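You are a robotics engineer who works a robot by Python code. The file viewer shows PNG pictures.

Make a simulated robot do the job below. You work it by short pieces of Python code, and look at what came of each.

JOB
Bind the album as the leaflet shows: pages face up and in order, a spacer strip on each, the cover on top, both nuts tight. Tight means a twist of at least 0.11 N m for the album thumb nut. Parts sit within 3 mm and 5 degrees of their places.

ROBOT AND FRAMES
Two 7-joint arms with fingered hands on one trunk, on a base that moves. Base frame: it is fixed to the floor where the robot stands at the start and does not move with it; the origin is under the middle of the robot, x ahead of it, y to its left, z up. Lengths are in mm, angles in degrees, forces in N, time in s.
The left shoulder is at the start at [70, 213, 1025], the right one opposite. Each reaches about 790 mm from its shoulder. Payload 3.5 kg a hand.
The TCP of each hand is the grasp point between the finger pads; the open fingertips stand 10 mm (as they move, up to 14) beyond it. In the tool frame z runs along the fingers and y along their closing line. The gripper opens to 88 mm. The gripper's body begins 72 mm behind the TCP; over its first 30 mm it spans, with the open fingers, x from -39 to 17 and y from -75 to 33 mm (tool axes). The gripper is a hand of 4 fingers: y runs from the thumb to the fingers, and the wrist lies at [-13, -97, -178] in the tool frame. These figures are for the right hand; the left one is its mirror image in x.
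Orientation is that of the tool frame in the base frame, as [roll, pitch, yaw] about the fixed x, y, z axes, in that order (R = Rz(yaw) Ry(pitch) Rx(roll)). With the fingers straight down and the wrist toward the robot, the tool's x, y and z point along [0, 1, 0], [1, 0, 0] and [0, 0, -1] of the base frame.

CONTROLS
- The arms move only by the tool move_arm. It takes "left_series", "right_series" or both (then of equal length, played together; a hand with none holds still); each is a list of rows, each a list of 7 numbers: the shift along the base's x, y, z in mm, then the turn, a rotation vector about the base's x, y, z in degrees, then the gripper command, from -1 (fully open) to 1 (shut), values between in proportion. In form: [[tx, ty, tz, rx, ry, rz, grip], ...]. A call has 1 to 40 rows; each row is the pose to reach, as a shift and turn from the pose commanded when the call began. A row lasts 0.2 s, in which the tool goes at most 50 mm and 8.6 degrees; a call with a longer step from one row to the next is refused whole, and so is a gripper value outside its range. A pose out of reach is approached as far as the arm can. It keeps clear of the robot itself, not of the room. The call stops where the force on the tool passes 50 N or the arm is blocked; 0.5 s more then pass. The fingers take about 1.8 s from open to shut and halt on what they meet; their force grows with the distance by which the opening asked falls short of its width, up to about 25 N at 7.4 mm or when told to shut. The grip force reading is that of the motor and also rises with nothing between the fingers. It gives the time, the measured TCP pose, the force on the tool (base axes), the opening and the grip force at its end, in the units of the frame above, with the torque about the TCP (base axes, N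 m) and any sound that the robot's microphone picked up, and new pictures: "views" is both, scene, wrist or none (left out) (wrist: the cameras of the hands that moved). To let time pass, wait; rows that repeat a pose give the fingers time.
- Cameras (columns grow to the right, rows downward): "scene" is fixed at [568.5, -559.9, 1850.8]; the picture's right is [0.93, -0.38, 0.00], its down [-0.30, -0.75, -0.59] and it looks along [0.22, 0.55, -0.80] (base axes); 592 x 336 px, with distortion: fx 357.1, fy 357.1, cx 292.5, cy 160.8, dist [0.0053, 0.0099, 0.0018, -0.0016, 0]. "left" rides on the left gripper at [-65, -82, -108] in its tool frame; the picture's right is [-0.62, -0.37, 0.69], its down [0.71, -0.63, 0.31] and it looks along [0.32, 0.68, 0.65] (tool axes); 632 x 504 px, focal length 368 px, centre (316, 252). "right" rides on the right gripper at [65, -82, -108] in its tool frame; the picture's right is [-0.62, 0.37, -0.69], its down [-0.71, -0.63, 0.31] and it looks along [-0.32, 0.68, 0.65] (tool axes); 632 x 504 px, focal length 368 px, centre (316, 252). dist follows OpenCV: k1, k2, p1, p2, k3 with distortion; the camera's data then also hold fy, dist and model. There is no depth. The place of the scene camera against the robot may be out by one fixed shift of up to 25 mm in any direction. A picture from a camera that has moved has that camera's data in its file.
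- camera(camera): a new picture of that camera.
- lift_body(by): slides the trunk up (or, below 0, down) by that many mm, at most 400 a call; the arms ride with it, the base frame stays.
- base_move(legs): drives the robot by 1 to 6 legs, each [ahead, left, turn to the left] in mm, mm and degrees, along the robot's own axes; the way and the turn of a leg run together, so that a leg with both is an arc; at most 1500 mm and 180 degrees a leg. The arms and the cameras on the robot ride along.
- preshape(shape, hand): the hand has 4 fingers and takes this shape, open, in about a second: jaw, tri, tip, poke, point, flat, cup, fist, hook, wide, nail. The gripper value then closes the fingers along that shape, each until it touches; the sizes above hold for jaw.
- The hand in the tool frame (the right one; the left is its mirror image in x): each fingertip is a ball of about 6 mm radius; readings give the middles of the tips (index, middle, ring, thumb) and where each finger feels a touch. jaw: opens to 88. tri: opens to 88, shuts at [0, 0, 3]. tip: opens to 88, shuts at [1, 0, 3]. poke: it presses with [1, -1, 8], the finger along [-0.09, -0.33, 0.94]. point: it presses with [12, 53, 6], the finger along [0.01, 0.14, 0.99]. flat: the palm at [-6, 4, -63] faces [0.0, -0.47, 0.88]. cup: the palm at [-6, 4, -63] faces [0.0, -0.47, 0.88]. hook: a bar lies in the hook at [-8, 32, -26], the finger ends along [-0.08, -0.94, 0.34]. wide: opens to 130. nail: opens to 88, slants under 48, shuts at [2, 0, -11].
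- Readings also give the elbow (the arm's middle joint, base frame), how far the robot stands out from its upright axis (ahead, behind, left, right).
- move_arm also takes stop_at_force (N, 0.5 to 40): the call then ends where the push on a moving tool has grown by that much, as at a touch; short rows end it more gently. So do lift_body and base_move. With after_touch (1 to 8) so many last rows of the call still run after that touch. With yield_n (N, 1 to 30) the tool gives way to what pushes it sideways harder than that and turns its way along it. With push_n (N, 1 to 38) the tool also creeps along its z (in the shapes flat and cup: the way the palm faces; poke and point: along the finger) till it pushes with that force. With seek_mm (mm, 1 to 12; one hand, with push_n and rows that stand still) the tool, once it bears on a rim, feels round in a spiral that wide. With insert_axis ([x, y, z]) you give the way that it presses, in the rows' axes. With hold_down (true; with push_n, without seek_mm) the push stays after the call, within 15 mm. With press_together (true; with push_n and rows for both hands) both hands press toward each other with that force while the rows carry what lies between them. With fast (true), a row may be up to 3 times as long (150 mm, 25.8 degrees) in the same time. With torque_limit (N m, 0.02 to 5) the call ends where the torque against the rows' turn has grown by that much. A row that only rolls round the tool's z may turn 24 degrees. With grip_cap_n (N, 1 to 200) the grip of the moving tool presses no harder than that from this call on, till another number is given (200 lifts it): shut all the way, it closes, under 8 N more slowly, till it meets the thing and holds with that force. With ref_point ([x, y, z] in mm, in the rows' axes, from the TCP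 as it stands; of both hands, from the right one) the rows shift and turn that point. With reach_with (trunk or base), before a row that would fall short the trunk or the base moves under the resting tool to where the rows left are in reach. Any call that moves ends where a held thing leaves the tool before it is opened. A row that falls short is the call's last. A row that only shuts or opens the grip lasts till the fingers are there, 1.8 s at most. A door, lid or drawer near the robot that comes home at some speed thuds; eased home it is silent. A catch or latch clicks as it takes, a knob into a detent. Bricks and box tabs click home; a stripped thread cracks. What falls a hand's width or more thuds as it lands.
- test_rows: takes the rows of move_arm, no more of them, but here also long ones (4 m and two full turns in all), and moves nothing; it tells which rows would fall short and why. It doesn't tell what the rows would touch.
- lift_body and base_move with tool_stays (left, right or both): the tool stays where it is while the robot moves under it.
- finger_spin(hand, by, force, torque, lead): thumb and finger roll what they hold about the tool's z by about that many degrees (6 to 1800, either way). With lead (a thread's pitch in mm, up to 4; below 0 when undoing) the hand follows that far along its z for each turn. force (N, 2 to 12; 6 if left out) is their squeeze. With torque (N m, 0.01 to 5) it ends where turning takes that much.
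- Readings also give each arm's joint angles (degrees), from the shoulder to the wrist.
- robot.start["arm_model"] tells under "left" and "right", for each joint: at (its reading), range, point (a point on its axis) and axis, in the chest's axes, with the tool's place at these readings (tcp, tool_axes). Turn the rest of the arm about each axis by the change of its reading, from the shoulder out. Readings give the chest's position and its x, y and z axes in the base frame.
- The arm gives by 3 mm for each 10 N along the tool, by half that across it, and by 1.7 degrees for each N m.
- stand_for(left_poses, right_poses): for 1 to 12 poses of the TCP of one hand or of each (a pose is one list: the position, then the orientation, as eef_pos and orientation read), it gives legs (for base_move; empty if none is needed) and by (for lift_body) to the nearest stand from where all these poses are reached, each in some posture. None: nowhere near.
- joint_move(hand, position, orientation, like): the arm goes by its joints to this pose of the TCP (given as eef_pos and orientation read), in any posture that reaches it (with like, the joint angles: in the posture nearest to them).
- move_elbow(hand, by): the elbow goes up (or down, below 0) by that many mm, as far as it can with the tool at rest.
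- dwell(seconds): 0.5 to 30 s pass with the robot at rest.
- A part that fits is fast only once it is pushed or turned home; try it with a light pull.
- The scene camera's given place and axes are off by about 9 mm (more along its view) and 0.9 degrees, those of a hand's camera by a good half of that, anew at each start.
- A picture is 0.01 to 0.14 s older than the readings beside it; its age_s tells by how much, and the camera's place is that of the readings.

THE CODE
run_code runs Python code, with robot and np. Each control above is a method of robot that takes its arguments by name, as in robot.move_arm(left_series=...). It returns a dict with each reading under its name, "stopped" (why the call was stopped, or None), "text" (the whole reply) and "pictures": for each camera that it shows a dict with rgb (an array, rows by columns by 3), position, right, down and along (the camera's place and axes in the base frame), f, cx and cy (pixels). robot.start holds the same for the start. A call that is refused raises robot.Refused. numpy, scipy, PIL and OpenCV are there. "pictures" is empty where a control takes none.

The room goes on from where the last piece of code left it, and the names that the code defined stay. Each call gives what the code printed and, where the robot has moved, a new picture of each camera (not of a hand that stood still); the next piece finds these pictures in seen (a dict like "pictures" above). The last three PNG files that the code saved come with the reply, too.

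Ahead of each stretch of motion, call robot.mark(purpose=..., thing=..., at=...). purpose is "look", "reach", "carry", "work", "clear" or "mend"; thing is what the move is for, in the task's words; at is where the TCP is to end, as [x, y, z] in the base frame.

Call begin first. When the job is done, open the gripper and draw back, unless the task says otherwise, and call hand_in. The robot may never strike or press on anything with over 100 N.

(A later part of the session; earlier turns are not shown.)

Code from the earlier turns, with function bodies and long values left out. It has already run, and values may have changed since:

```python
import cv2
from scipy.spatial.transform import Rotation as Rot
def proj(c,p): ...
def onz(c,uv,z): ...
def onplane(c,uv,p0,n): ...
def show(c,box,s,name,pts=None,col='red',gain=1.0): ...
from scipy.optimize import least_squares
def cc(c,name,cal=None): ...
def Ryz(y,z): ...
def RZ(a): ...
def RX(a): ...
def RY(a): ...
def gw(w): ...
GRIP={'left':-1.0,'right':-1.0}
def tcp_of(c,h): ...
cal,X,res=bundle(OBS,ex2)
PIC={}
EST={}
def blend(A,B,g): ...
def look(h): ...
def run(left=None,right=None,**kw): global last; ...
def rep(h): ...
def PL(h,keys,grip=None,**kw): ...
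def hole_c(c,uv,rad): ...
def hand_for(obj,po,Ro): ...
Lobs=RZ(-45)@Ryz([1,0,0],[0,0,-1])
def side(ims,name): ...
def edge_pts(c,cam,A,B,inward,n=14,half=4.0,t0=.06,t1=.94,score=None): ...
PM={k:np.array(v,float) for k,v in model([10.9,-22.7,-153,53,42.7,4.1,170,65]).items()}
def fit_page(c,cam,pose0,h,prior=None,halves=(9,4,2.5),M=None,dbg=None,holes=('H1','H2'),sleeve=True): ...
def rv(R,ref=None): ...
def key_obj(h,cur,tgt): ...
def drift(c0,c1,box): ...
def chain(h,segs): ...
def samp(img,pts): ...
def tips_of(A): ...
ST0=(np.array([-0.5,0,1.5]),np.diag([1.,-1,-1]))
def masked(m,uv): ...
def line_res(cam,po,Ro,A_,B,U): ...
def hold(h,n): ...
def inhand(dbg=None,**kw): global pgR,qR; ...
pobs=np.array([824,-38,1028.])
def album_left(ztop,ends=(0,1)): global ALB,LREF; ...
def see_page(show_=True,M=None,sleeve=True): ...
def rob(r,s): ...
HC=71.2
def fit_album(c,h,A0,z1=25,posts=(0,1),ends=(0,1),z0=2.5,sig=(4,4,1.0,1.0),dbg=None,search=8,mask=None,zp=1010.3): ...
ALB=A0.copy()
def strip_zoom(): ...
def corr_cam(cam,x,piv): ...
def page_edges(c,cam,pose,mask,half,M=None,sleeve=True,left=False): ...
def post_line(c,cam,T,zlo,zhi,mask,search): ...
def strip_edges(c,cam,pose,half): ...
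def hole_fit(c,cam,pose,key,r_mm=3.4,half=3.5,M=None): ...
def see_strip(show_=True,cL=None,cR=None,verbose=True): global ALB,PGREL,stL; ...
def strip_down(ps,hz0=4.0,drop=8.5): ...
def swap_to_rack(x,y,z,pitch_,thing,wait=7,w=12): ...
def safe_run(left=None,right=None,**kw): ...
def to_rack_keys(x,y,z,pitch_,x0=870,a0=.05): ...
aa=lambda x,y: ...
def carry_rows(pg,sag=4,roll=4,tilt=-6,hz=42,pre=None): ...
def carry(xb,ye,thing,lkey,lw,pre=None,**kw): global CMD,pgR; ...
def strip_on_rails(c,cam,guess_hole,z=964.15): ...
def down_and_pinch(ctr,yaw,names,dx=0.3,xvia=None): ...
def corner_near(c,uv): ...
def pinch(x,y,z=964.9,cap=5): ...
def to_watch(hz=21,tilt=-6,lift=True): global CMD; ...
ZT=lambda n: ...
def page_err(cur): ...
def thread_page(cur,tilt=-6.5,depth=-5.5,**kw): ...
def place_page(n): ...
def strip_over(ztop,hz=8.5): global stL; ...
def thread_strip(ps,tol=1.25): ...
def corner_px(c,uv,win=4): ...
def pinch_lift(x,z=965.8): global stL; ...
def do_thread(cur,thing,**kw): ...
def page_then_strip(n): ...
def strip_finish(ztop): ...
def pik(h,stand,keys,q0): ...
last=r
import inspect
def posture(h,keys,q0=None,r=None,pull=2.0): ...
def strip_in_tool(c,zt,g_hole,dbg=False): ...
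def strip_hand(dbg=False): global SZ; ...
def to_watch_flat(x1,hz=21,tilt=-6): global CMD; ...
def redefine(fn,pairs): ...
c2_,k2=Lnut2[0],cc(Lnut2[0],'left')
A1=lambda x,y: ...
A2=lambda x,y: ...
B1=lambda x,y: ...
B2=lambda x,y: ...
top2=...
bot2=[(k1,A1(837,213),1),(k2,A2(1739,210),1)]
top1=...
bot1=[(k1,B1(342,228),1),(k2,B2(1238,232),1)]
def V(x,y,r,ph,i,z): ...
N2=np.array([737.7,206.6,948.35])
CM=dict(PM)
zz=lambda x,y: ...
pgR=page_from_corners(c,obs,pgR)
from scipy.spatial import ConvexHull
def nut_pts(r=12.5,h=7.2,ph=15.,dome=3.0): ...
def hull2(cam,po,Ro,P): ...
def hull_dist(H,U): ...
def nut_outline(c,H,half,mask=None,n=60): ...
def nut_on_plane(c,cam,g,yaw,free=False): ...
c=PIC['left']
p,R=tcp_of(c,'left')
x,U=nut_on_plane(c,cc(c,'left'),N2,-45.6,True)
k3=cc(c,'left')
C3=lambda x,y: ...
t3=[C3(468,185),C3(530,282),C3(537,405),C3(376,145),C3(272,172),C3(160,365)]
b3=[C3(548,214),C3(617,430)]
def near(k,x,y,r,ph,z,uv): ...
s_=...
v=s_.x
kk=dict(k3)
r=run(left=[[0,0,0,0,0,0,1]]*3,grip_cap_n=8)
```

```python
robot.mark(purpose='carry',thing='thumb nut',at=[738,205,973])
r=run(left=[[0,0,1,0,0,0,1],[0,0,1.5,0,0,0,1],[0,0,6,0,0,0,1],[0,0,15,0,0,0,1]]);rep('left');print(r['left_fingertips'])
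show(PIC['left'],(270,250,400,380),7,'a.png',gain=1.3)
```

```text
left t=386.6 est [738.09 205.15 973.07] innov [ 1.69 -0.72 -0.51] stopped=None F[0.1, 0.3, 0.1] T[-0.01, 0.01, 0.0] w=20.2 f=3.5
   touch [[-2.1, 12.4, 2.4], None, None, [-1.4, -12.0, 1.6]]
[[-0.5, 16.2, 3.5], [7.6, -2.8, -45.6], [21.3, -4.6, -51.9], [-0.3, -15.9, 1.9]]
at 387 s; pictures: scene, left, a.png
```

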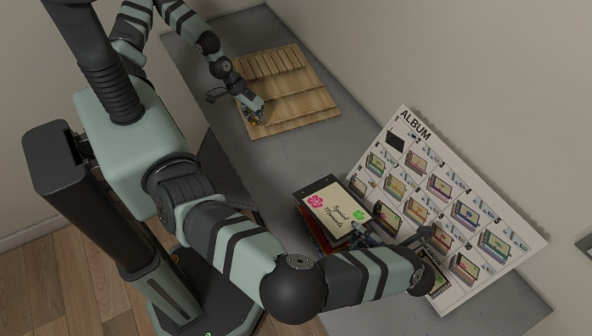

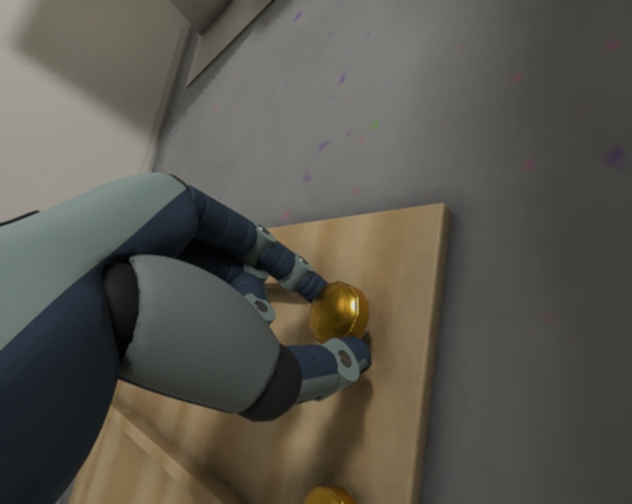

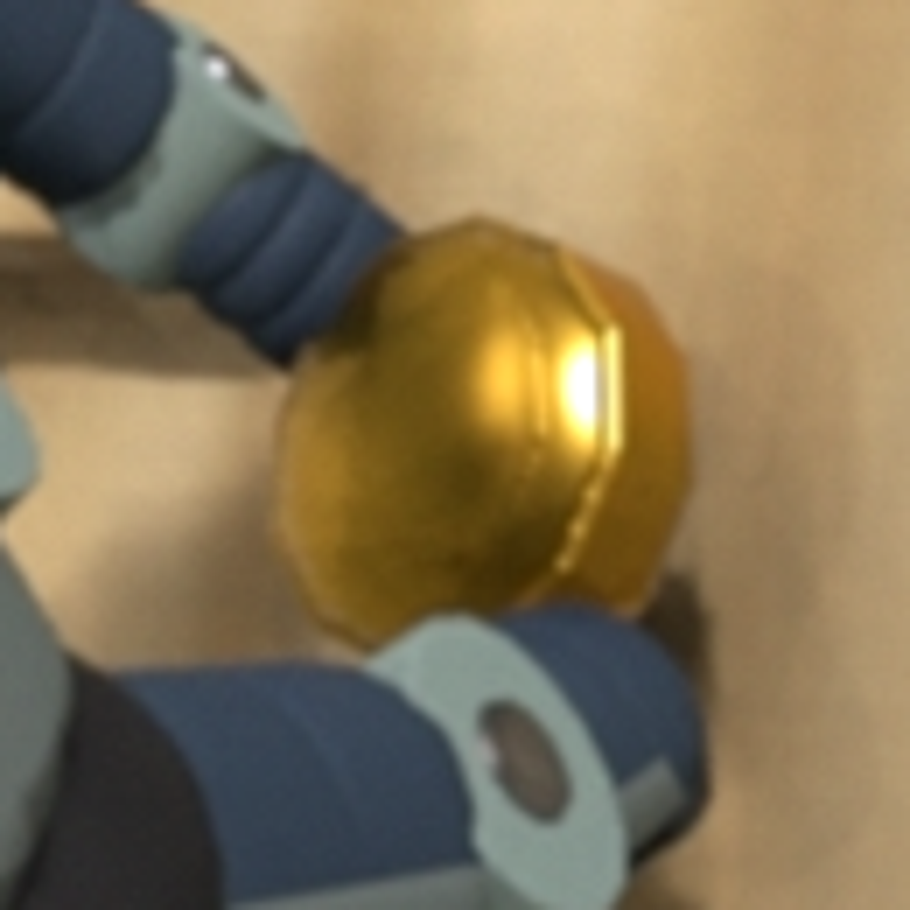

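```python
def nut_hand(verts=None,dbg=True):
    """nut's frame: origin at the middle of the rim's lower face, z up, in the tool frame"""
    global ntL
    c=look('left');cam=cc(c,'left');p,R=tcp_of(c,'left');x=np.zeros(6);P=nut_pts(12.48,7.2,15.,2.5)
    pose_=lambda x:(p+R@(ntL[0]+x[:3]),R@ntL[1]@Rot.from_rotvec(np.radians(x[3:])).as_matrix())
    for half in (5,2.5):
        U=nut_outline(c,hull2(cam,*pose_(x),P),half);U=U[~((U[:,1]>333)|((U[:,0]<330)&(U[:,1]<303)))]
        def f(x):
            po,Ro=pose_(x);r=[rob(hull_dist(hull2(cam,po,Ro,P),U),.7)/.4]
            for uv,z in (verts or []):
                u=proj(cam,po+P[12*z:12*z+12]@Ro.T);r.append((u-uv)[np.argmin(np.linalg.norm(u-uv,axis=1))]/.3)
            o=ntL[0]+x[:3];rr=rv(R.T@Ro,ST0[1])
            return np.concatenate(r+[(o-[-.5,0,7.7])/[2,.7,1.0],rr/[3,8,10]])
        s_=least_squares(f,x);x=s_.x
    po,Ro=pose_(x);ntL=(R.T@(po-p),R.T@Ro);print('nut in hand',ntL[0],rv(ntL[1],ST0[1]),len(U),np.median(np.abs(s_.fun)).round(2))
    if dbg: show(c,(290,265,390,365),7,'b.png',proj(cam,po+P[:24]@Ro.T),gain=1.3)
    return ntL
ntL=(np.array([-.5,0,7.7]),ST0[1]);Z7=lambda x,y:np.array([270+x/7,250+y/7])
nut_hand([(Z7(562,250),1),(Z7(613,333),1),(Z7(613,448),1),(Z7(563,568),1),(Z7(480,214),1),(Z7(637,277),0),(Z7(692,470),0)])
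CMD=EST;p0,R0=EST['left']
rowsL=PL('left',[(p0+[3,-25,26],R0),(pobs,Lobs)],v=26,w=5)
rowsR=PL('right',[hand_for(pgR,ALB[:3]+[0,0,24],RZ(ALB[3])@RX(-7.5))],n=6)
robot.mark(purpose='carry',thing='thumb nut',at=list(pobs))
r=safe_run(left=rowsL,right=hold('right',len(rowsL)-6)+rowsR)
d=[];print(*inhand(halves=(8,4,2),M=CM,dbg=d))
show(PIC['right'],(40,150,460,480),2,'a.png',np.array(d),gain=1.4)
```

```text
nut in hand [-0.89  2.54 10.41] [ 0.77 -2.05 -0.36] 30 0.65
left t=389.6 est [ 824.19  -38.02 1027.97] innov [ 0.37 -0.03 -0.05] stopped=None F[0.3, 0.5, -0.4] T[0.02, 0.05, 0.0] w=20.1 f=3.7
   touch [[-2.2, 12.3, 3.1], None, None, [-2.3, -12.5, 1.6]]
   q [118.0, 0.9, 65.8, 105.0, 35.9, 7.3, -39.4]
right t=389.6 est [ 828.74 -280.97 1052.68] innov [-0.08  0.63 -0.62] stopped=None F[-0.7, 0.5, -0.3] T[-0.01, 0.0, 0.02] w=0.0 f=24.9
   touch [[4.4, 1.7, 2.5], [-9.9, 0.4, 2.9], [-23.2, -3.0, -1.4], [-1.1, -1.7, 2.4]]
   q [170.0, 59.5, -37.1, 101.6, -7.4, -58.0, 44.8]
[ -6.21  12.36 146.82] [-5.37  8.91 -0.16] (0.41, 3, 105)
at 390 s; pictures: scene, right, left, b.png, a.png
```

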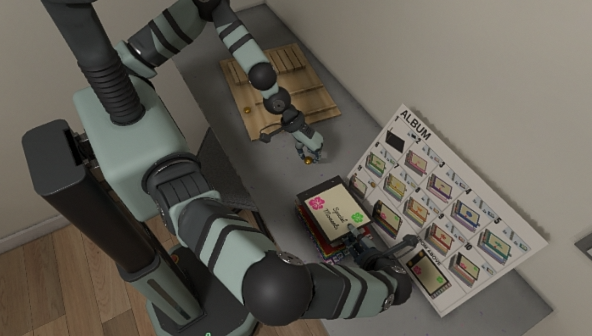

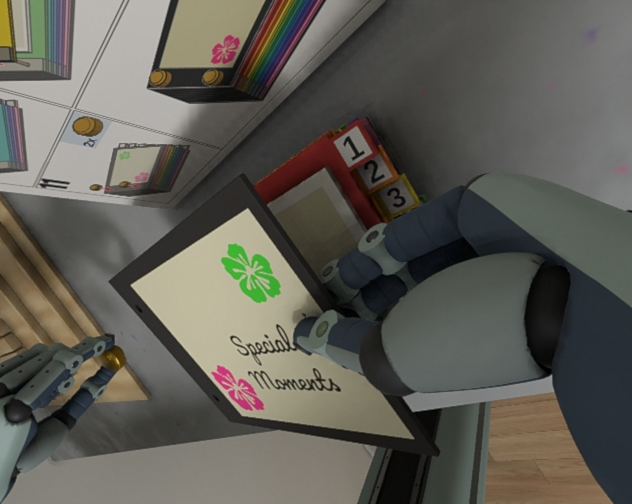

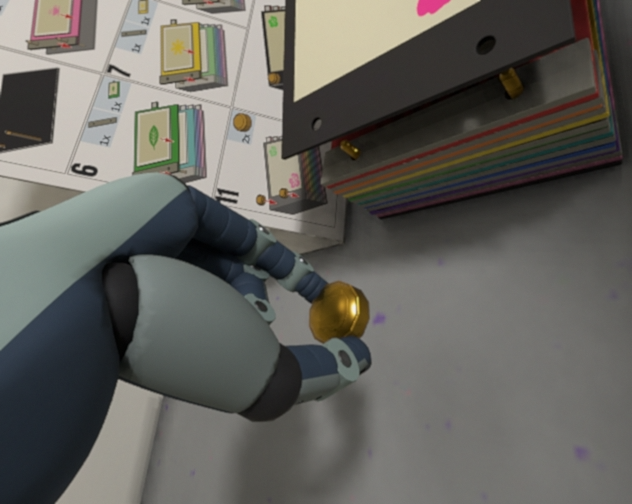

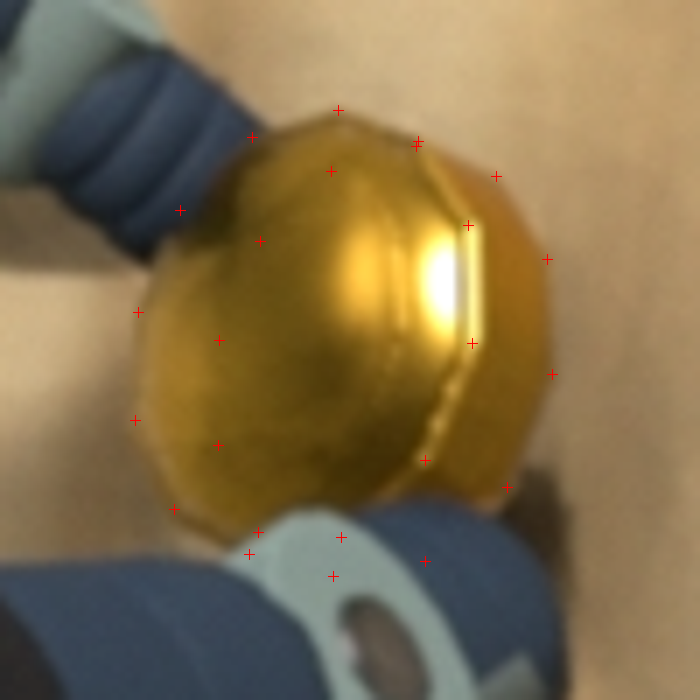

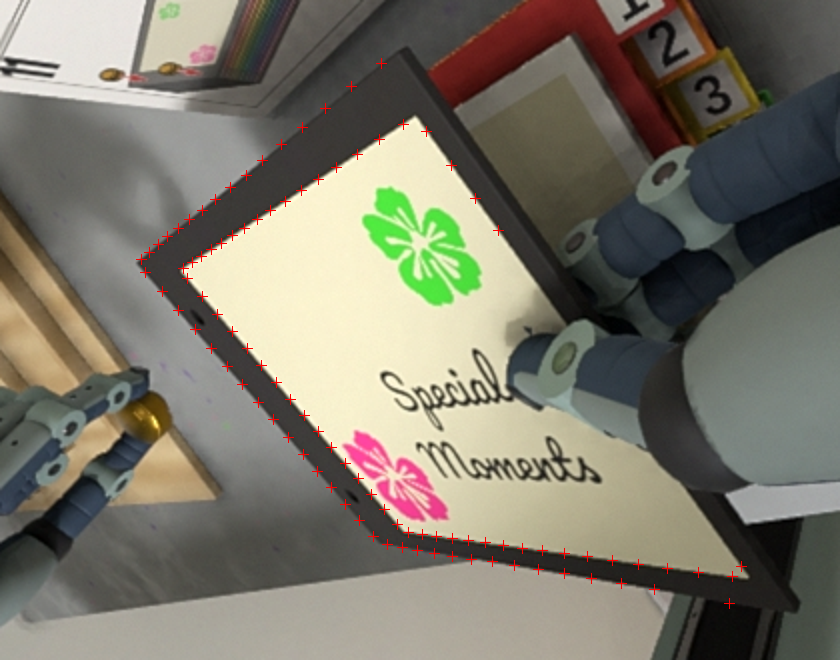

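```python
album_left(ZT(8)+4)
cur=see_page(M=CM)
cL=PIC['left'];camL=cc(cL,'left');T=tips_of(ALB)
pts=[proj(camL,t-[0,0,z]) for t in T for z in (0,12.2)]
side([show(cL,(470,20,550,115),8,None,np.array(pts+list(LREF[1])),gain=2),show(cL,(295,100,385,180),8,None,np.array(pts+list(LREF[1])),gain=2)],'b.png')
```

```text
album(L) [ 811.49 -134.47 1010.69    5.35] (0.51, 1, 18)
in hand [ -6.2   12.38 146.83] [-5.38  8.92 -0.17] (0.38, 4, 106) | rot R [-10.01  -3.3   -1.05] L [-10.16  -2.92  -0.94] (np.float64(0.49), 3, 33) L-R [-0.4  -1.61  1.19] drift [0. 0.]
   H-tip [ 0.88 -2.58 15.37] [ 0.77 -3.52 19.54]
at 390 s; pictures: a.png, b.png
```

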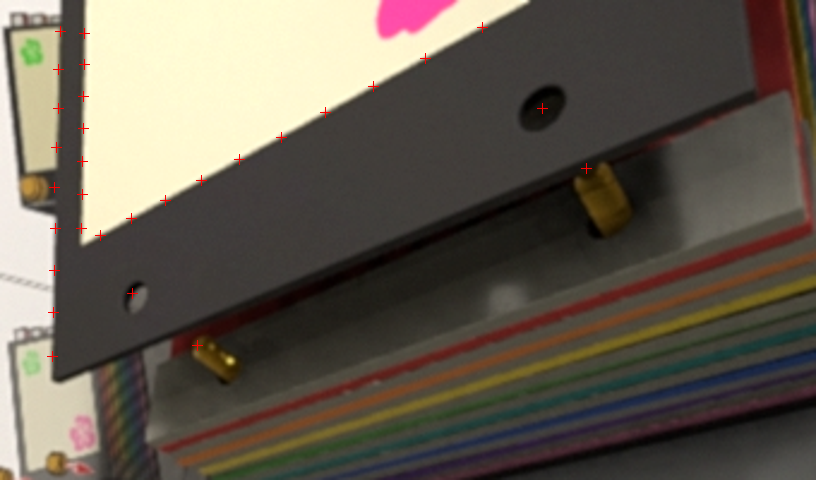

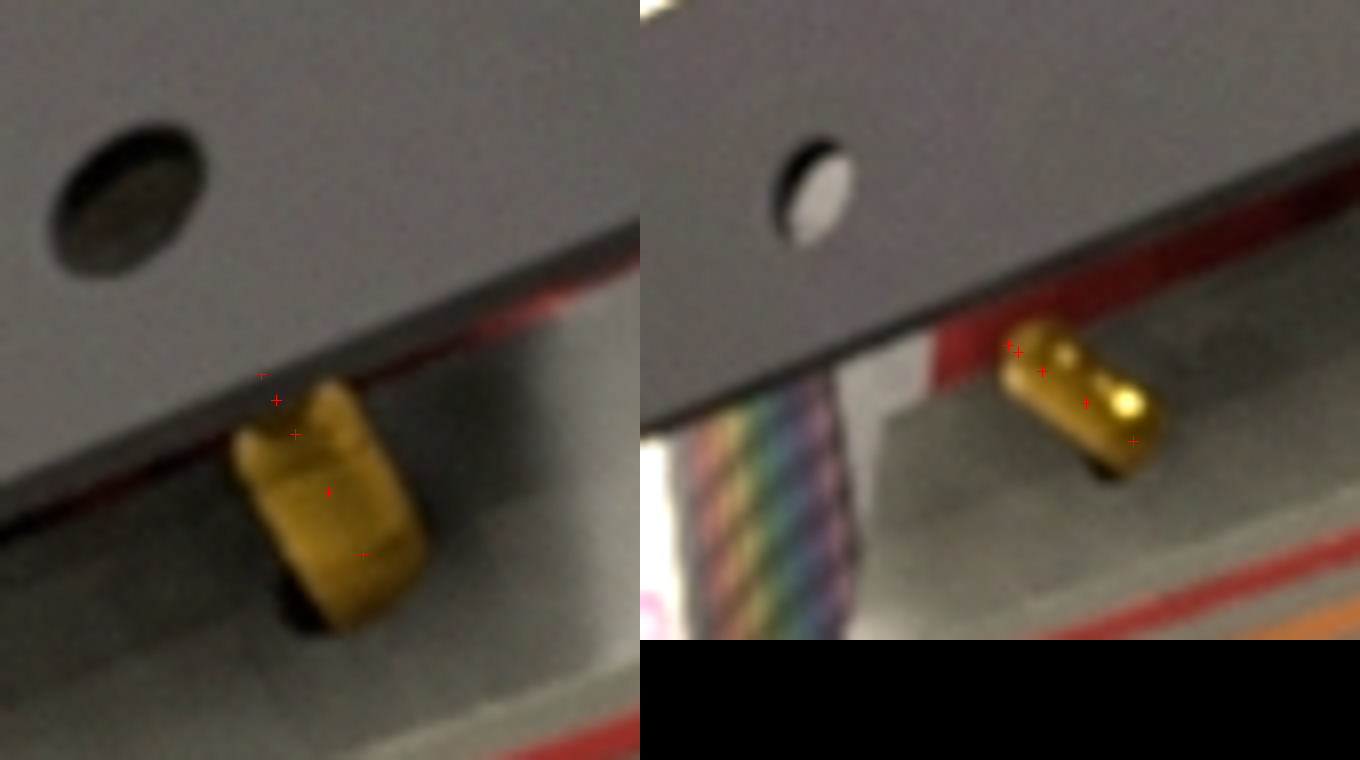

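```python
n1=lambda x,y:np.array([470+x/8,20+y/8]);n2=lambda x,y:np.array([295+(x-640)/8,100+y/8])
picks=[(0,1.3,n1(290,412)),(0,12.2,n1(366,572)),(1,1.3,n2(1031,350)),(1,12.2,n2(1134,440))]
Cc={'a':np.array([-65,10.9,-HC]),'b':np.array([65,10.9,-HC])};U=np.array([u for u in LREF[1] if u[1]>150 and u[0]>372])
def f(x):
    T=tips_of(x);r=[]
    for i,z,uv in picks:
        a=proj(camL,T[i]-[0,0,z]);t=proj(camL,T[i]-[0,0,z+5])-a;t/=np.linalg.norm(t);u=uv-a;r+=[(u[0]*t[1]-u[1]*t[0])/.4,u@t/1.2]
    return np.r_[r,rob(line_res(camL,x[:3],RZ(x[3]),np.array([Cc['a']]*len(U)),np.array([Cc['b']]*len(U)),U),.7)/1.,(x[3]-4.72)/.12,(x[2]-1010.8)/1.]
s_=least_squares(f,ALB);print(s_.x,s_.fun[:8],len(U),np.abs(s_.fun[8:-2]).mean());ALB=s_.x
cur=see_page(M=CM,show_=False)
k=key_obj('right',cur,(ALB[:3]+[0,0,6],RZ(ALB[3])@RX(-8.5)));k2=(k[0]+[0,0,-11.5],k[1]);print(k[0],k2[0])
print(robot.test_rows(right_series=PL('right',[k,k2],v=8,w=1.5))['text'])
```

```text
[ 811.3  -134.34 1010.85    4.68] [ 1.85 -1.06 -2.09  0.89  1.4  -0.5  -1.12  0.22] 10 0.2213564562283284
in hand [ -6.21  12.39 146.87] [-5.37  8.93 -0.17] (0.36, 4, 105) | rot R [-9.99 -3.35 -0.37] L [-10.13  -2.98  -0.27] (np.float64(0.46), 3, 33) L-R [-0.39 -1.62  1.23] drift [0. 0.]
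   H-tip [ 1.1  -3.15 15.23] [ 0.99 -3.16 19.41]
[ 828.9 -278.4 1037.1] [ 828.9 -278.4 1025.6]
every row is in reach
right fingertips at the last pose, as now bent (base frame): [[834.0, -275.0, 1021.0], [819.0, -276.0, 1021.0], [806.0, -281.0, 1021.0], [828.0, -276.0, 1030.0]]
at 390 s; pictures: scene
```

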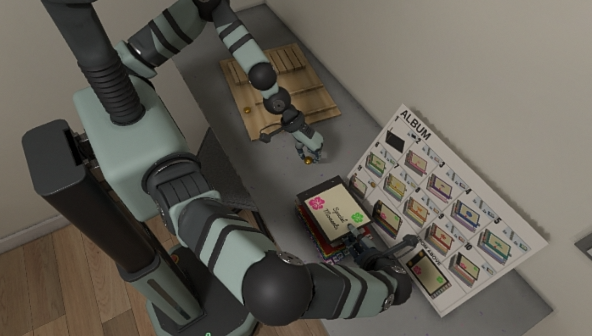

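```python
hole_c_old=hole_c
def hole_c(c,uv,rad):
    g=c['rgb'].astype(float).mean(2);u,v=uv;k=4
    x0,y0=max(int(u-rad-4),0),max(int(v-rad-4),0);p=g[y0:int(v+rad+5),x0:int(u+rad+5)]
    p=cv2.GaussianBlur(cv2.resize(p,None,fx=k,fy=k,interpolation=cv2.INTER_CUBIC),(0,0),1.5)
    yy,xx=np.mgrid[:p.shape[0],:p.shape[1]];xx=(xx+.5)/k+x0;yy=(yy+.5)/k+y0
    for _ in range(3):
        rr=np.hypot(xx-u,yy-v);bg=np.median(p[(rr>rad*.8)&(rr<rad*1.05)]);ins=rr<rad*.85
        d=p-bg;lo=-(d*ins).min();hi=(d*ins).max()
        m=(((d<-max(.4*lo,.15*bg))|(d>max(.5*hi,.25*bg)))&ins).astype(np.uint8)
        n,lab,stt,cen=cv2.connectedComponentsWithStats(m)
        keep=[i for i in range(1,n) if stt[i,4]>30 and np.hypot((cen[i][0]+.5)/k+x0-u,(cen[i][1]+.5)/k+y0-v)<rad*.6]
        P=np.argwhere(np.isin(lab,keep))[:,::-1].astype(np.int32)
        M=cv2.moments(cv2.convexHull(P));u,v=(M['m10']/M['m00']+.5)/k+x0,(M['m01']/M['m00']+.5)/k+y0
    return np.array([u,v])
cur=see_page(M=CM)
cL=PIC['left'];hs=[hole_c(cL,proj(camL,cur[0]+cur[1]@PM[k]),r_) for k,r_ in (('H1',17),('H2',12))];print(hs)
pts=hs+[proj(camL,cur[0]+cur[1]@PM[k]) for k in ('H1','H2')]
side([show(cL,(470,20,520,70),10,None,np.array(pts),gain=2),show(cL,(295,100,345,150),10,None,np.array(pts),gain=2)],'b.png')
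```

```text
in hand [ -6.19  12.37 146.82] [-5.38  8.91 -0.18] (0.39, 4, 106) | rot R [-9.99 -3.37 -0.38] L [-10.2   -3.09  -0.17] (np.float64(0.5), 2, 33) L-R [-0.26 -1.97  0.88] drift [ 0. -0.]
   H-tip [ 1.22 -3.63 14.85] [ 1.11 -3.48 19.16]
[array([486.02,  44.93]), array([316.5 , 123.35])]
at 390 s; pictures: a.png, b.png
```

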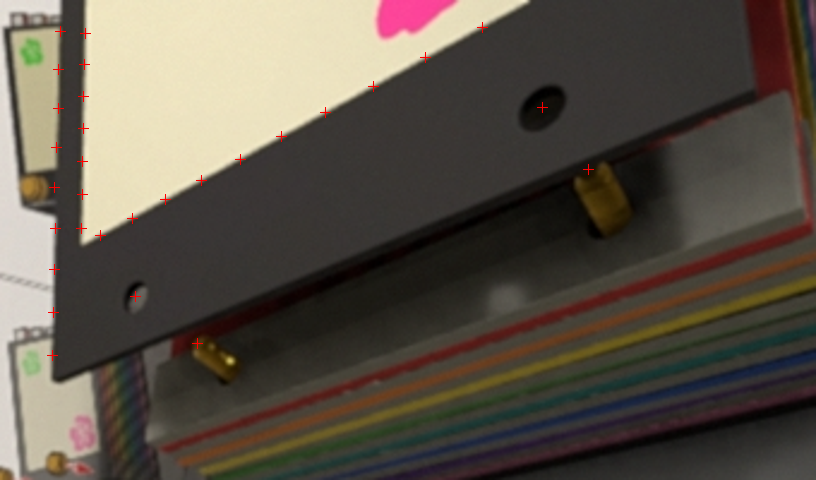

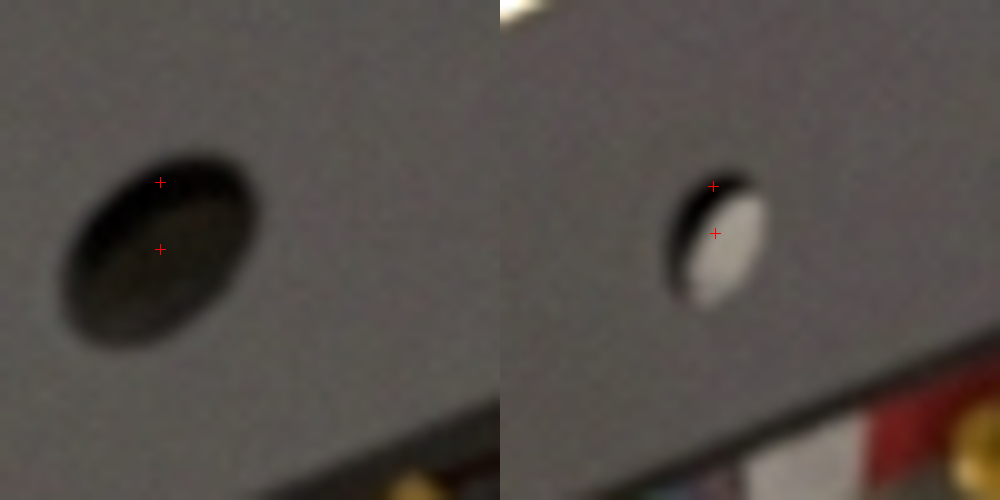

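```python
def fit_cover_L(cL,camL,pose0,dbg=None,hs=None):
    po,Ro=pose0;ex_,ey_=np.array([1.,0,0]),np.array([0,1.,0])
    for it,half in enumerate((8,4,2.5)):
        W={k:po+Ro@v for k,v in PM.items()};D=[]
        Hh=[hole_c(cL,proj(camL,W[k]) if (it or hs is None) else hs[i],6.3*camL['f']/((W[k]-camL['position'])@camL['along'])) for i,k in enumerate(('H1','H2'))]
        for a,b,inw,t0,t1,n in [('TL','TR',-ex_,.02,.6,12)]:
            for uv,g in edge_pts(cL,camL,W[a],W[b],Ro@inw,n=n,half=half,t0=t0,t1=t1,score=lambda p:-np.clip(p.mean(1),55,130)): D.append((PM[a],PM[b],uv))
        D=tuple(np.array(z) for z in zip(*D))
        def f(x):
            Rr_=Rot.from_rotvec(np.radians(x[3:])).as_matrix()@Ro;pp_=po+x[:3]
            return np.r_[np.ravel([proj(camL,pp_+Rr_@PM[k])-u for k,u in zip(('H1','H2'),Hh)])/.25,rob(line_res(camL,pp_,Rr_,*D),1)/1.5,rv(Rr_@pose0[1].T)/.35]
        s_=least_squares(f,np.zeros(6));po=po+s_.x[:3];Ro=Rot.from_rotvec(np.radians(s_.x[3:])).as_matrix()@Ro
    if dbg is not None: dbg+=list(D[2])+Hh
    return (po,Ro),s_.fun
cR=PIC['right'];p,R=tcp_of(cR,'right');pr=(p+R@pgR[0],R@pgR[1]);camL=cc(cL,'left')
d=[];pl,res=fit_cover_L(cL,camL,pr,d,hs);print(pl[0]-pr[0],rv(pl[1],RZ(ALB[3])),res.round(1));print(page_err(pl))
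za=lambda x,y:np.array([260+x/2.4,y/2.4])
for uv in [za(81,245),za(282,136),za(483,27),za(85,33),za(55,374),za(757,92)]: print(pl[1].T@(onplane(camL,uv,pl[0],pl[1][:,2])-pl[0]))
show(cL,(260,0,600,200),3,'a.png',np.vstack([d,proj(camL,np.array([pl[0]+pl[1]@[x,10.9,z] for x in np.linspace(-65,65,9) for z in (0,-3)]))]),gain=2)
```

```text
[-0.02  0.1  -0.01] [-10.04  -3.24  -0.22] [ 0.   0.1 -0.  -0.1 -0.1 -0.1 -0.2 -0.2 -0.2  0.2 -0.   0.1  0.2  0.2 -0.2  0.4  0.4]
[[ 1.63 -1.56 13.85]
 [ 1.51 -1.47 18.38]]
[ 56.35 -18.57   0.  ]
[  4.23 -18.6   -0.  ]
[-32.54 -18.62   0.  ]
[ 56.39 -73.42  -0.  ]
[63.77  9.9  -0.  ]
[-64.99  11.55  -0.  ]
at 390 s; pictures: a.png
```

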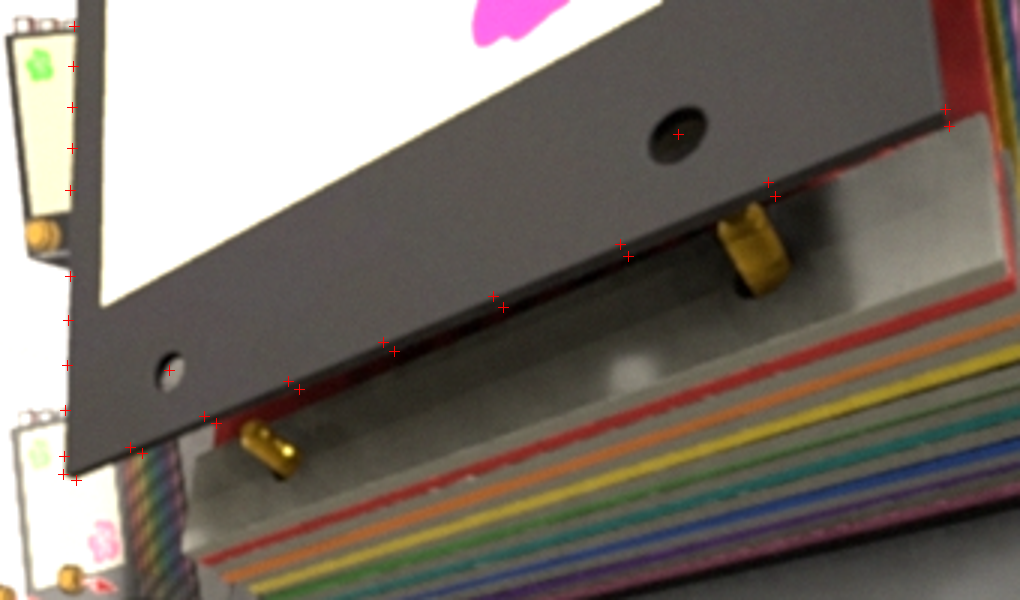

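```python
CM.update(sTL=np.array([55.1,-17.8,.9]),sBL=np.array([-55.1,-17.8,.9]),sTR=np.array([55.1,-154,.9]),sBR=np.array([-55.1,-154,.9]))
def see_cover(show_=True):
    a=inhand(M=CM,halves=(6,3,2));cR=PIC['right'];p,R=tcp_of(cR,'right');pr=(p+R@pgR[0],R@pgR[1]);cL=look('left');d2=[]
    camL=cc(cL,'left')
    dr=drift(LREF[0],cL,(60,40,250,165));Pl=np.array([985,-160,1075.]);pred=proj(camL,Pl)-proj(cc(LREF[0],'left'),Pl)
    e=dr-pred;dd=(Pl-camL['position'])@camL['along'];camL['position']=camL['position']-(e[0]*camL['right']+e[1]*camL['down'])*dd/camL['f']*(np.linalg.norm(e)>.6)
    p1,_=fit_page(cL,camL,pr,'left',prior=(pr[1],0.3),M=CM,halves=(10,4,2.5),holes=())
    pl,res=fit_cover_L(cL,camL,(p1[0],pr[1]),d2);Ra=RZ(ALB[3])
    print('in hand',*a,'| rot R',rv(pr[1],Ra),'L',rv(pl[1],Ra),'res',np.abs(res).max().round(1),'L-R',pl[0]-pr[0],'label-holes',p1[0]-pl[0],'drift',e)
    print('   H-tip',*page_err(pl))
    if show_: show(cL,(260,0,600,200),3,'a.png',np.vstack([d2,proj(camL,np.array(tips_of(ALB)))]),gain=2)
    return (pl[0],blend(pr,pl,.6)[1])
cur=see_cover(False)
robot.mark(purpose='carry',thing='cover',at=[829,-279,1026])
k=key_obj('right',cur,(ALB[:3]+[0,0,6],RZ(ALB[3])@RX(-8.3)))
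r=safe_run(right=PL('right',[k],v=8,w=1.5));cur=see_cover()
```

```text
in hand [ -5.96  12.23 146.24] [-5.38  9.05 -0.04] (0.3, 0, 106) | rot R [-10.01  -3.22  -0.25] L [-10.04  -3.2   -0.22] res 0.3 L-R [-0.27  0.65 -0.24] label-holes [ 5.77 -4.61 -3.67] drift [ 0. -0.]
   H-tip [ 1.63 -1.55 13.87] [ 1.51 -1.47 18.35]
right t=390.9 est [ 828.53 -280.15 1037.87] innov [ 1.19  0.34 -0.12] stopped=None F[0.1, -0.3, -0.2] T[-0.02, -0.02, 0.0] w=0.0 f=25.2
   touch [[4.7, 1.8, 2.9], [-9.2, 0.4, 3.0], [-22.7, -3.3, -1.1], [-0.8, -2.3, 1.7]]
   q [161.6, 59.9, -34.4, 98.5, -14.1, -59.7, 49.7]
in hand [ -7.52  12.85 146.09] [-5.71  9.27  0.48] (0.27, 0, 106) | rot R [-8.74  0.35  0.48] L [-8.69  0.27  0.32] res 0.7 L-R [0.24 0.22 0.3 ] label-holes [ 2.26 -1.68 -1.69] drift [ 1.29 -2.68]
   H-tip [ 0.51 -1.16  6.02] [ 0.5  -0.75  5.61]
at 391 s; pictures: scene, right, a.png
```

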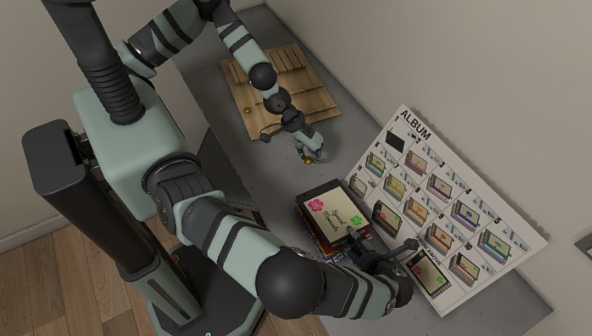

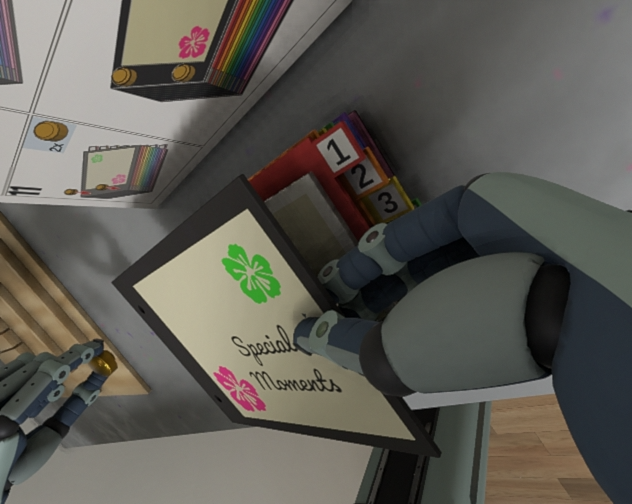

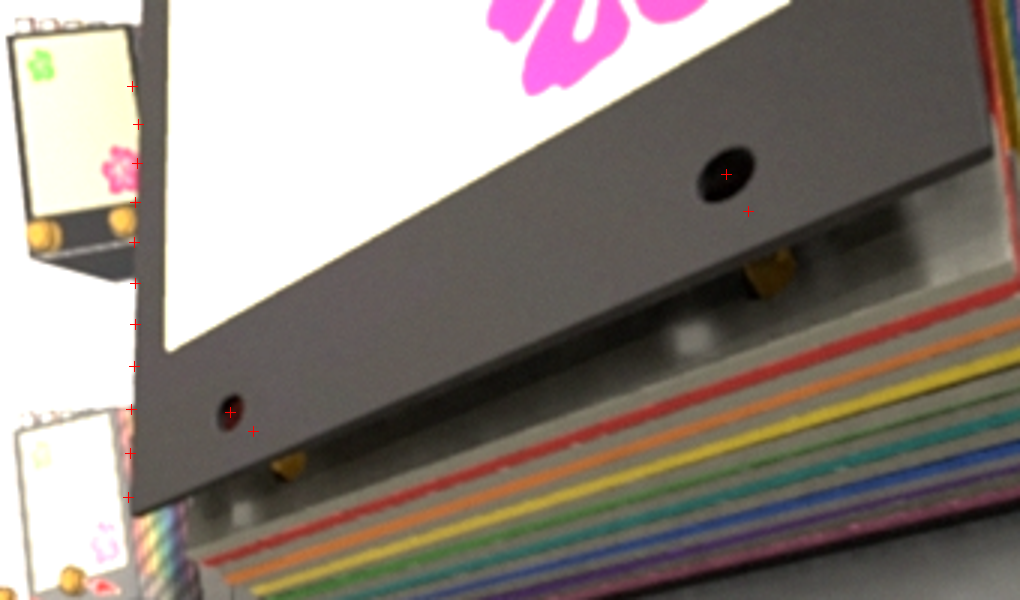

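```python
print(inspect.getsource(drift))
def shift_of(c0,c1,box):
    a=cv2.cvtColor(c0['rgb'],cv2.COLOR_RGB2GRAY).astype(np.float32);b=cv2.cvtColor(c1['rgb'],cv2.COLOR_RGB2GRAY).astype(np.float32)
    x0,y0,x1,y1=box;k=4;T_=cv2.resize(a[y0:y1,x0:x1],None,fx=k,fy=k,interpolation=cv2.INTER_CUBIC);S=cv2.resize(b[y0-6:y1+6,x0-6:x1+6],None,fx=k,fy=k,interpolation=cv2.INTER_CUBIC)
    m=cv2.matchTemplate(S,T_,cv2.TM_CCOEFF_NORMED);j,i=np.unravel_index(m.argmax(),m.shape);return np.array([i/k-6,j/k-6]),m.max()
def cam_tied(cL):
    cam0=cc(LREF[0],'left');O=[]
    for box,z in (((575,85,625,165),975),((330,180,400,222),965),((130,100,260,175),1040),((5,5,130,90),1090)):
        s,q=shift_of(LREF[0],cL,box);u=np.array([box[0]+box[2],box[1]+box[3]])/2;O.append((onz(cam0,u,z) if z<1000 else onplane(cam0,u,X['lf_bl'],np.cross(X['lf_tl']-X['lf_bl'],X['lf_tr']-X['lf_tl'])),u+s));print(s,round(q,2),end=' ')
    s_=least_squares(lambda x:np.r_[np.ravel([proj(corr_cam(cam0,x,cam0['position']),P)-u for P,u in O])/.25,x[:3]/1.,x[3:]/.15],np.zeros(6));print(s_.x)
    return corr_cam(cam0,s_.x,cam0['position'])
cL=PIC['left'];camL=cam_tied(cL);cR=PIC['right'];p,R=tcp_of(cR,'right');pr=(p+R@pgR[0],R@pgR[1])
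hs=[np.array([260+726/3,174/3]),np.array([260+230/3,412/3])]
pl,res=fit_cover_L(cL,camL,pr,None,hs);print(page_err(pl),pl[0]-pr[0],rv(pl[1],RZ(ALB[3])),np.abs(res).max())
```

```text
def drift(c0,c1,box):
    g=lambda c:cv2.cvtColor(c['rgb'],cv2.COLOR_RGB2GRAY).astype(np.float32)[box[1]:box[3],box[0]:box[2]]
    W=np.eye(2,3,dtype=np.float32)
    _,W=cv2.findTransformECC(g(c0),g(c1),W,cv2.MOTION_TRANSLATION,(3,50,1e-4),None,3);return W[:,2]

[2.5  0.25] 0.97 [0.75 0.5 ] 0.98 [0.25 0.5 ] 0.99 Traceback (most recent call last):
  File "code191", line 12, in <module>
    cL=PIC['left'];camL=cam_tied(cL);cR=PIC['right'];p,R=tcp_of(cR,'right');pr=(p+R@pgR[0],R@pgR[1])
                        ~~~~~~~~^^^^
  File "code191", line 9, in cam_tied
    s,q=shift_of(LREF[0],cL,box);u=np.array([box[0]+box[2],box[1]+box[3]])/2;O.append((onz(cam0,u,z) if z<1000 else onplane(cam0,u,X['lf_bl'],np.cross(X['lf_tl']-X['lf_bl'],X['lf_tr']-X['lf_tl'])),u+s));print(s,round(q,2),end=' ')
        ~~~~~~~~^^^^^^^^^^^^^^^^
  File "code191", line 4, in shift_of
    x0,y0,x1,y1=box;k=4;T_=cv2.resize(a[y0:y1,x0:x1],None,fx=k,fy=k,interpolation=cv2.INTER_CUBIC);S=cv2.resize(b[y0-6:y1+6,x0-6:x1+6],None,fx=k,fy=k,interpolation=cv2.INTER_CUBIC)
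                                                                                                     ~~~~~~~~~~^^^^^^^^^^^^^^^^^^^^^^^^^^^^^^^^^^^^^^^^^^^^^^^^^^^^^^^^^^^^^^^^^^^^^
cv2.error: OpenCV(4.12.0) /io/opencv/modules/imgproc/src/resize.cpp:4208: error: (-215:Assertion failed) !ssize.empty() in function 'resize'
at 391 s; pictures: none, as the robot has not moved
```

```python
redefine(cam_tied,[("(5,5,130,90)","(8,8,130,90)")])
cL=PIC['left'];camL=cam_tied(cL);cR=PIC['right'];p,R=tcp_of(cR,'right');pr=(p+R@pgR[0],R@pgR[1])
hs=[np.array([260+726/3,174/3]),np.array([260+230/3,412/3])]
pl,res=fit_cover_L(cL,camL,pr,None,hs);print(page_err(pl),pl[0]-pr[0],rv(pl[1],RZ(ALB[3])),np.abs(res).max())
```

```text
[2.5  0.25] 0.97 [0.75 0.5 ] 0.98 [0.25 0.5 ] 0.99 [0.25 0.5 ] 1.0 [ 0.6  -0.45 -0.28 -0.02 -0.08 -0.02]
[[-0.42 -0.78  5.92]
 [-0.42 -0.38  5.58]] [-0.71  0.51  0.24] [-8.72  0.22  0.31] 0.7731487656842426
at 391 s; pictures: none, as the robot has not moved
```

```python
cur=(pl[0],blend(pr,pl,.6)[1])
k1=key_obj('right',cur,(ALB[:3]+[0,.3,4.3],RZ(ALB[3])@RX(-8.5)));k2=(k1[0]+[0,0,-9.5],k1[1])
rows=chain('right',[([k1],None,dict(n=1,ease=False)),([k2],None,dict(n=3,ease=False))])
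r=safe_run(right=rows,stop_at_force=4);print(*inhand(halves=(16,8,3),M=CM))
show(look('left'),(280,0,620,200),2.8,'a.png',gain=1.8)
```

```text
right t=392.2 est [ 827.97 -279.37 1026.37] innov [0.71 0.72 0.09] stopped=None F[-0.9, 0.3, -0.1] T[-0.04, -0.03, 0.01] w=0.0 f=25.1
   touch [[5.4, 2.1, 2.5], [-9.5, -0.4, 2.7], [-23.1, -3.2, -0.4], [-0.9, -2.4, 2.0]]
   q [158.2, 60.2, -34.4, 98.1, -18.3, -58.3, 50.9]
[ -7.54  12.92 146.08] [-5.74  9.23  0.48] (0.34, 0, 106)
at 392 s; pictures: scene, right, a.png
```

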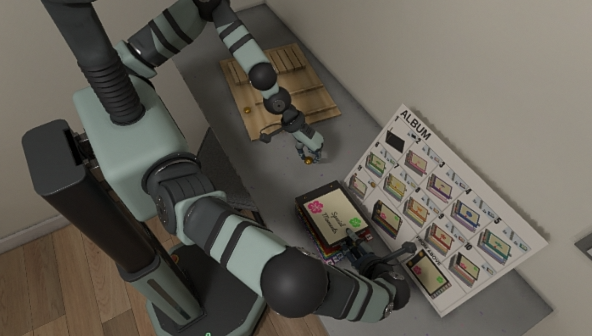

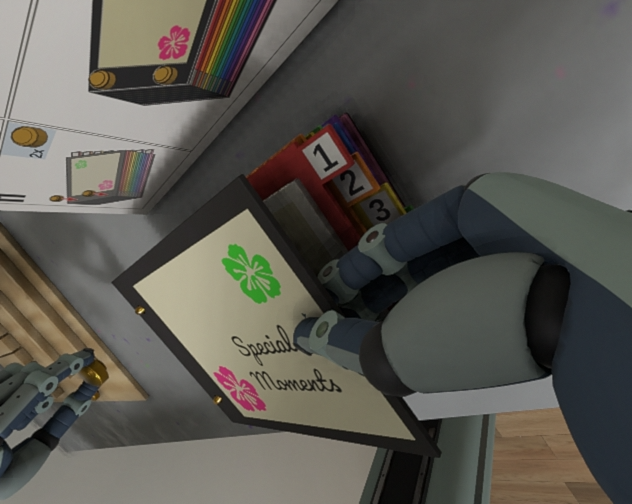

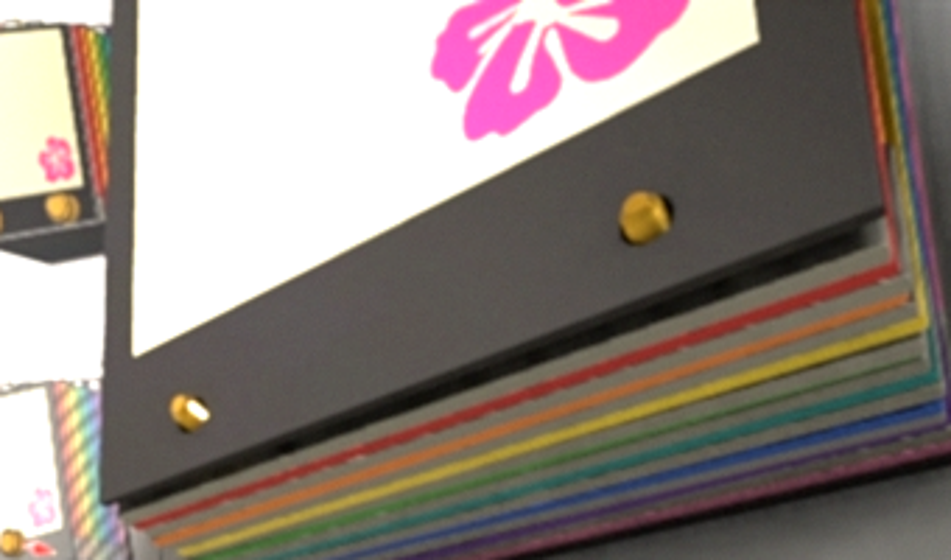

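```python
p,R=EST['right'];Ra=RZ(ALB[3]);Ry_=Ra@np.array([0,1.,0]);Ax=Ra@np.array([1.,0,0]);zrel=1027.
pit=lambda R,a:Rot.from_rotvec(-Ax*np.radians(a)).as_matrix()@R
cur_=-np.degrees(np.arcsin(R[2,2]));R1_=pit(R,16-cur_);R0_=blend((p,R),(p,R1_),.3)[1]
Rh=RZ(ALB[3])@RX(-18)@Ryz([0,0,-1],[0,1,0]);ph=np.r_[(ALB[:3]+Ra@[14,-92,0])[:2],1048]
print(cur_,ph)
rows=chain('right',[([(p+[0,0,0],R0_)],gw(12),dict(n=2,ease=False)),([(np.r_[p[:2],zrel],R1_)],gw(17),dict(n=2,ease=False)),
   ([(np.r_[p[:2],zrel]-Ry_*32,R1_)],None,dict(n=4,ease=False)),([(np.r_[p[:2],zrel+16]-Ry_*36,R1_),(np.r_[p[:2],1053]-Ry_*5,blend((p,R1_),(p,Rh),.5)[1]),(ph,Rh)],gw(3),dict(v=18,w=4,gspan=(.3,1)))])
robot.mark(purpose='clear',thing='cover',at=[float(a) for a in ph])
r=safe_run(right=rows)
show(look('left'),(280,0,632,220),2.8,'a.png',gain=1.8)
```

```text
2.736693314908057 [ 832.75 -224.89 1048.  ]
right t=395.9 est [ 833.23 -225.08 1048.13] innov [ 1.93 -0.73  0.5 ] stopped=None F[0.6, -0.3, 0.1] T[-0.01, 0.03, 0.02] w=5.6 f=1.8
   q [157.4, 40.6, -27.7, 110.8, -11.4, -48.0, 63.3]
at 396 s; pictures: scene, right, a.png
```

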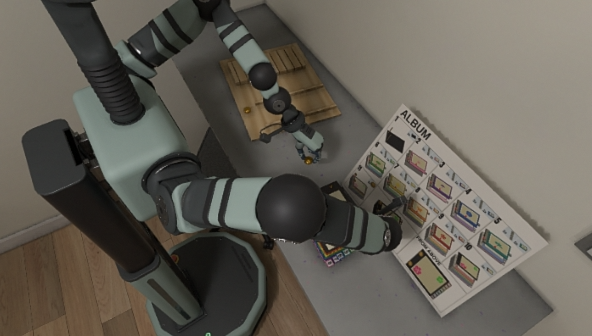

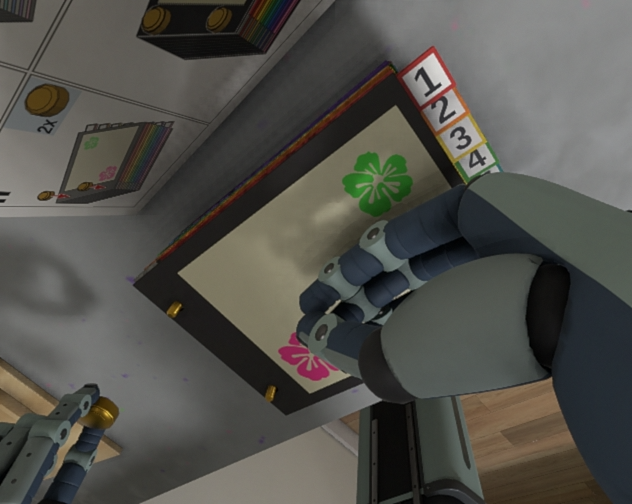

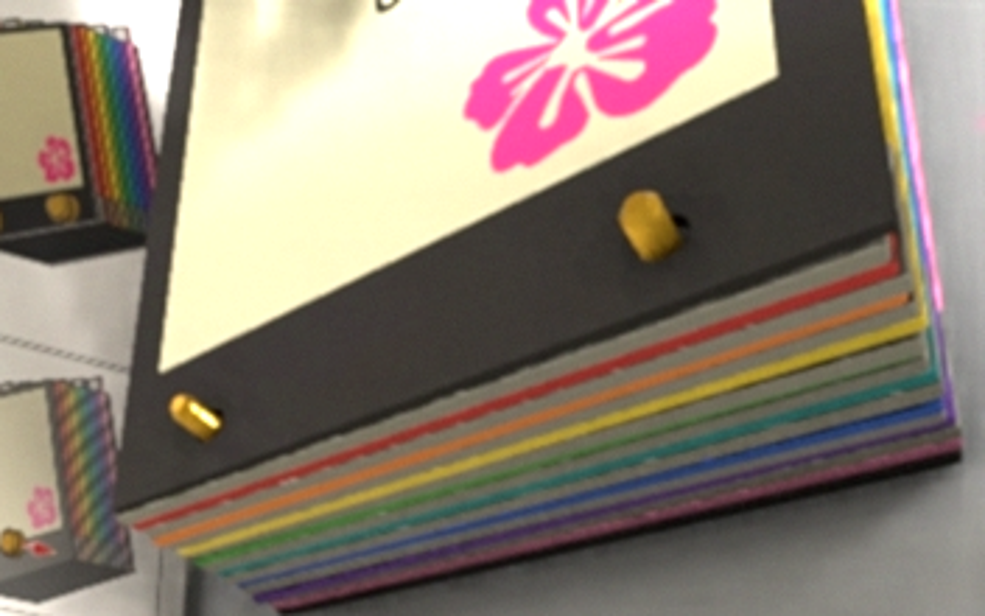

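```python
print(last['right_elbow'],last['left_elbow'])
cR=look('right');A,qa=fit_album(cR,'right',ALB,z0=2.5,z1=7,sig=(3,3,.5,.3),search=8);print(A,qa)
ALBR=A;T=tips_of(A)
pl_=np.r_[T[1][:2],1035]-Lobs@[-.9,.1,0]
rowsL=PL('left',[(pl_,Lobs)],v=22)
rowsR=PL('right',[(np.r_[EST['right'][0][:2],1034],EST['right'][1])],n=len(rowsL))
robot.mark(purpose='carry',thing='thumb nut',at=[float(a) for a in pl_])
r=safe_run(left=rowsL,right=rowsR)
robot.mark(purpose='work',thing='album',at=[833,-225,1028])
try:
    r=run(right=hold('right',8),push_n=7,insert_axis=[0,0,-1],hold_down=True);rep('right');print(r['text'][:400])
except robot.Refused as e: print('refused',e)
```

```text
[640.4, -357.8, 1423.0] [679.8, 268.8, 1360.6]
[ 813.14 -135.58 1010.18    4.82] (0.14, 0, 8)
left t=397.6 est [ 853.68 -131.96 1035.75] innov [ 0.25 -0.91  1.49] stopped=None F[-0.4, 0.0, 0.2] T[0.01, -0.02, 0.0] w=20.1 f=4.1
   touch [[-2.1, 12.5, 2.9], None, None, [-1.7, -11.8, 2.5]]
   q [116.6, -17.0, 67.2, 81.6, 37.3, -1.3, -38.4]
right t=397.6 est [ 833.1  -225.01 1033.88] innov [-1.31  0.66 -1.17] stopped=None F[0.8, -0.1, 0.1] T[0.03, 0.0, 0.02] w=1.7 f=0.0
   q [155.1, 41.5, -27.1, 111.0, -11.5, -45.9, 62.2]
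right t=399.7 est [ 831.64 -224.28 1030.88] innov [-1.46  0.73 -3.01] stopped=None F[-1.6, 0.3, 9.1] T[-0.27, 0.07, -0.01] w=2.0 f=0.2
   touch [None, [-8.6, 37.7, -23.0], None, None]
time: 399.7
left_eef_pos: [853.8, -131.0, 1036.6]
left_orientation: [-180.0, 0.0, 44.9]
left_wrist_force: [-0.7, 0.1, -1.3]
left_mean force: [-0.12, 0.1, -0.29]
left_ft_torque: [0.02, -0.03, 0.01]
left_gripper_width: 20.1
left_finger_force: 4.3
left_shape: tip
left_fingertips: [[-0.5, 16.2, 3.5], [7.6, -2.8, -45.6], [21.3, -4.6, -51.9], [-0.3, -15.9, 1.9]]
left_touch: [[-2.6, 12.1, 2.6], -, -, [-2
at 400 s; pictures: scene, right, left
```

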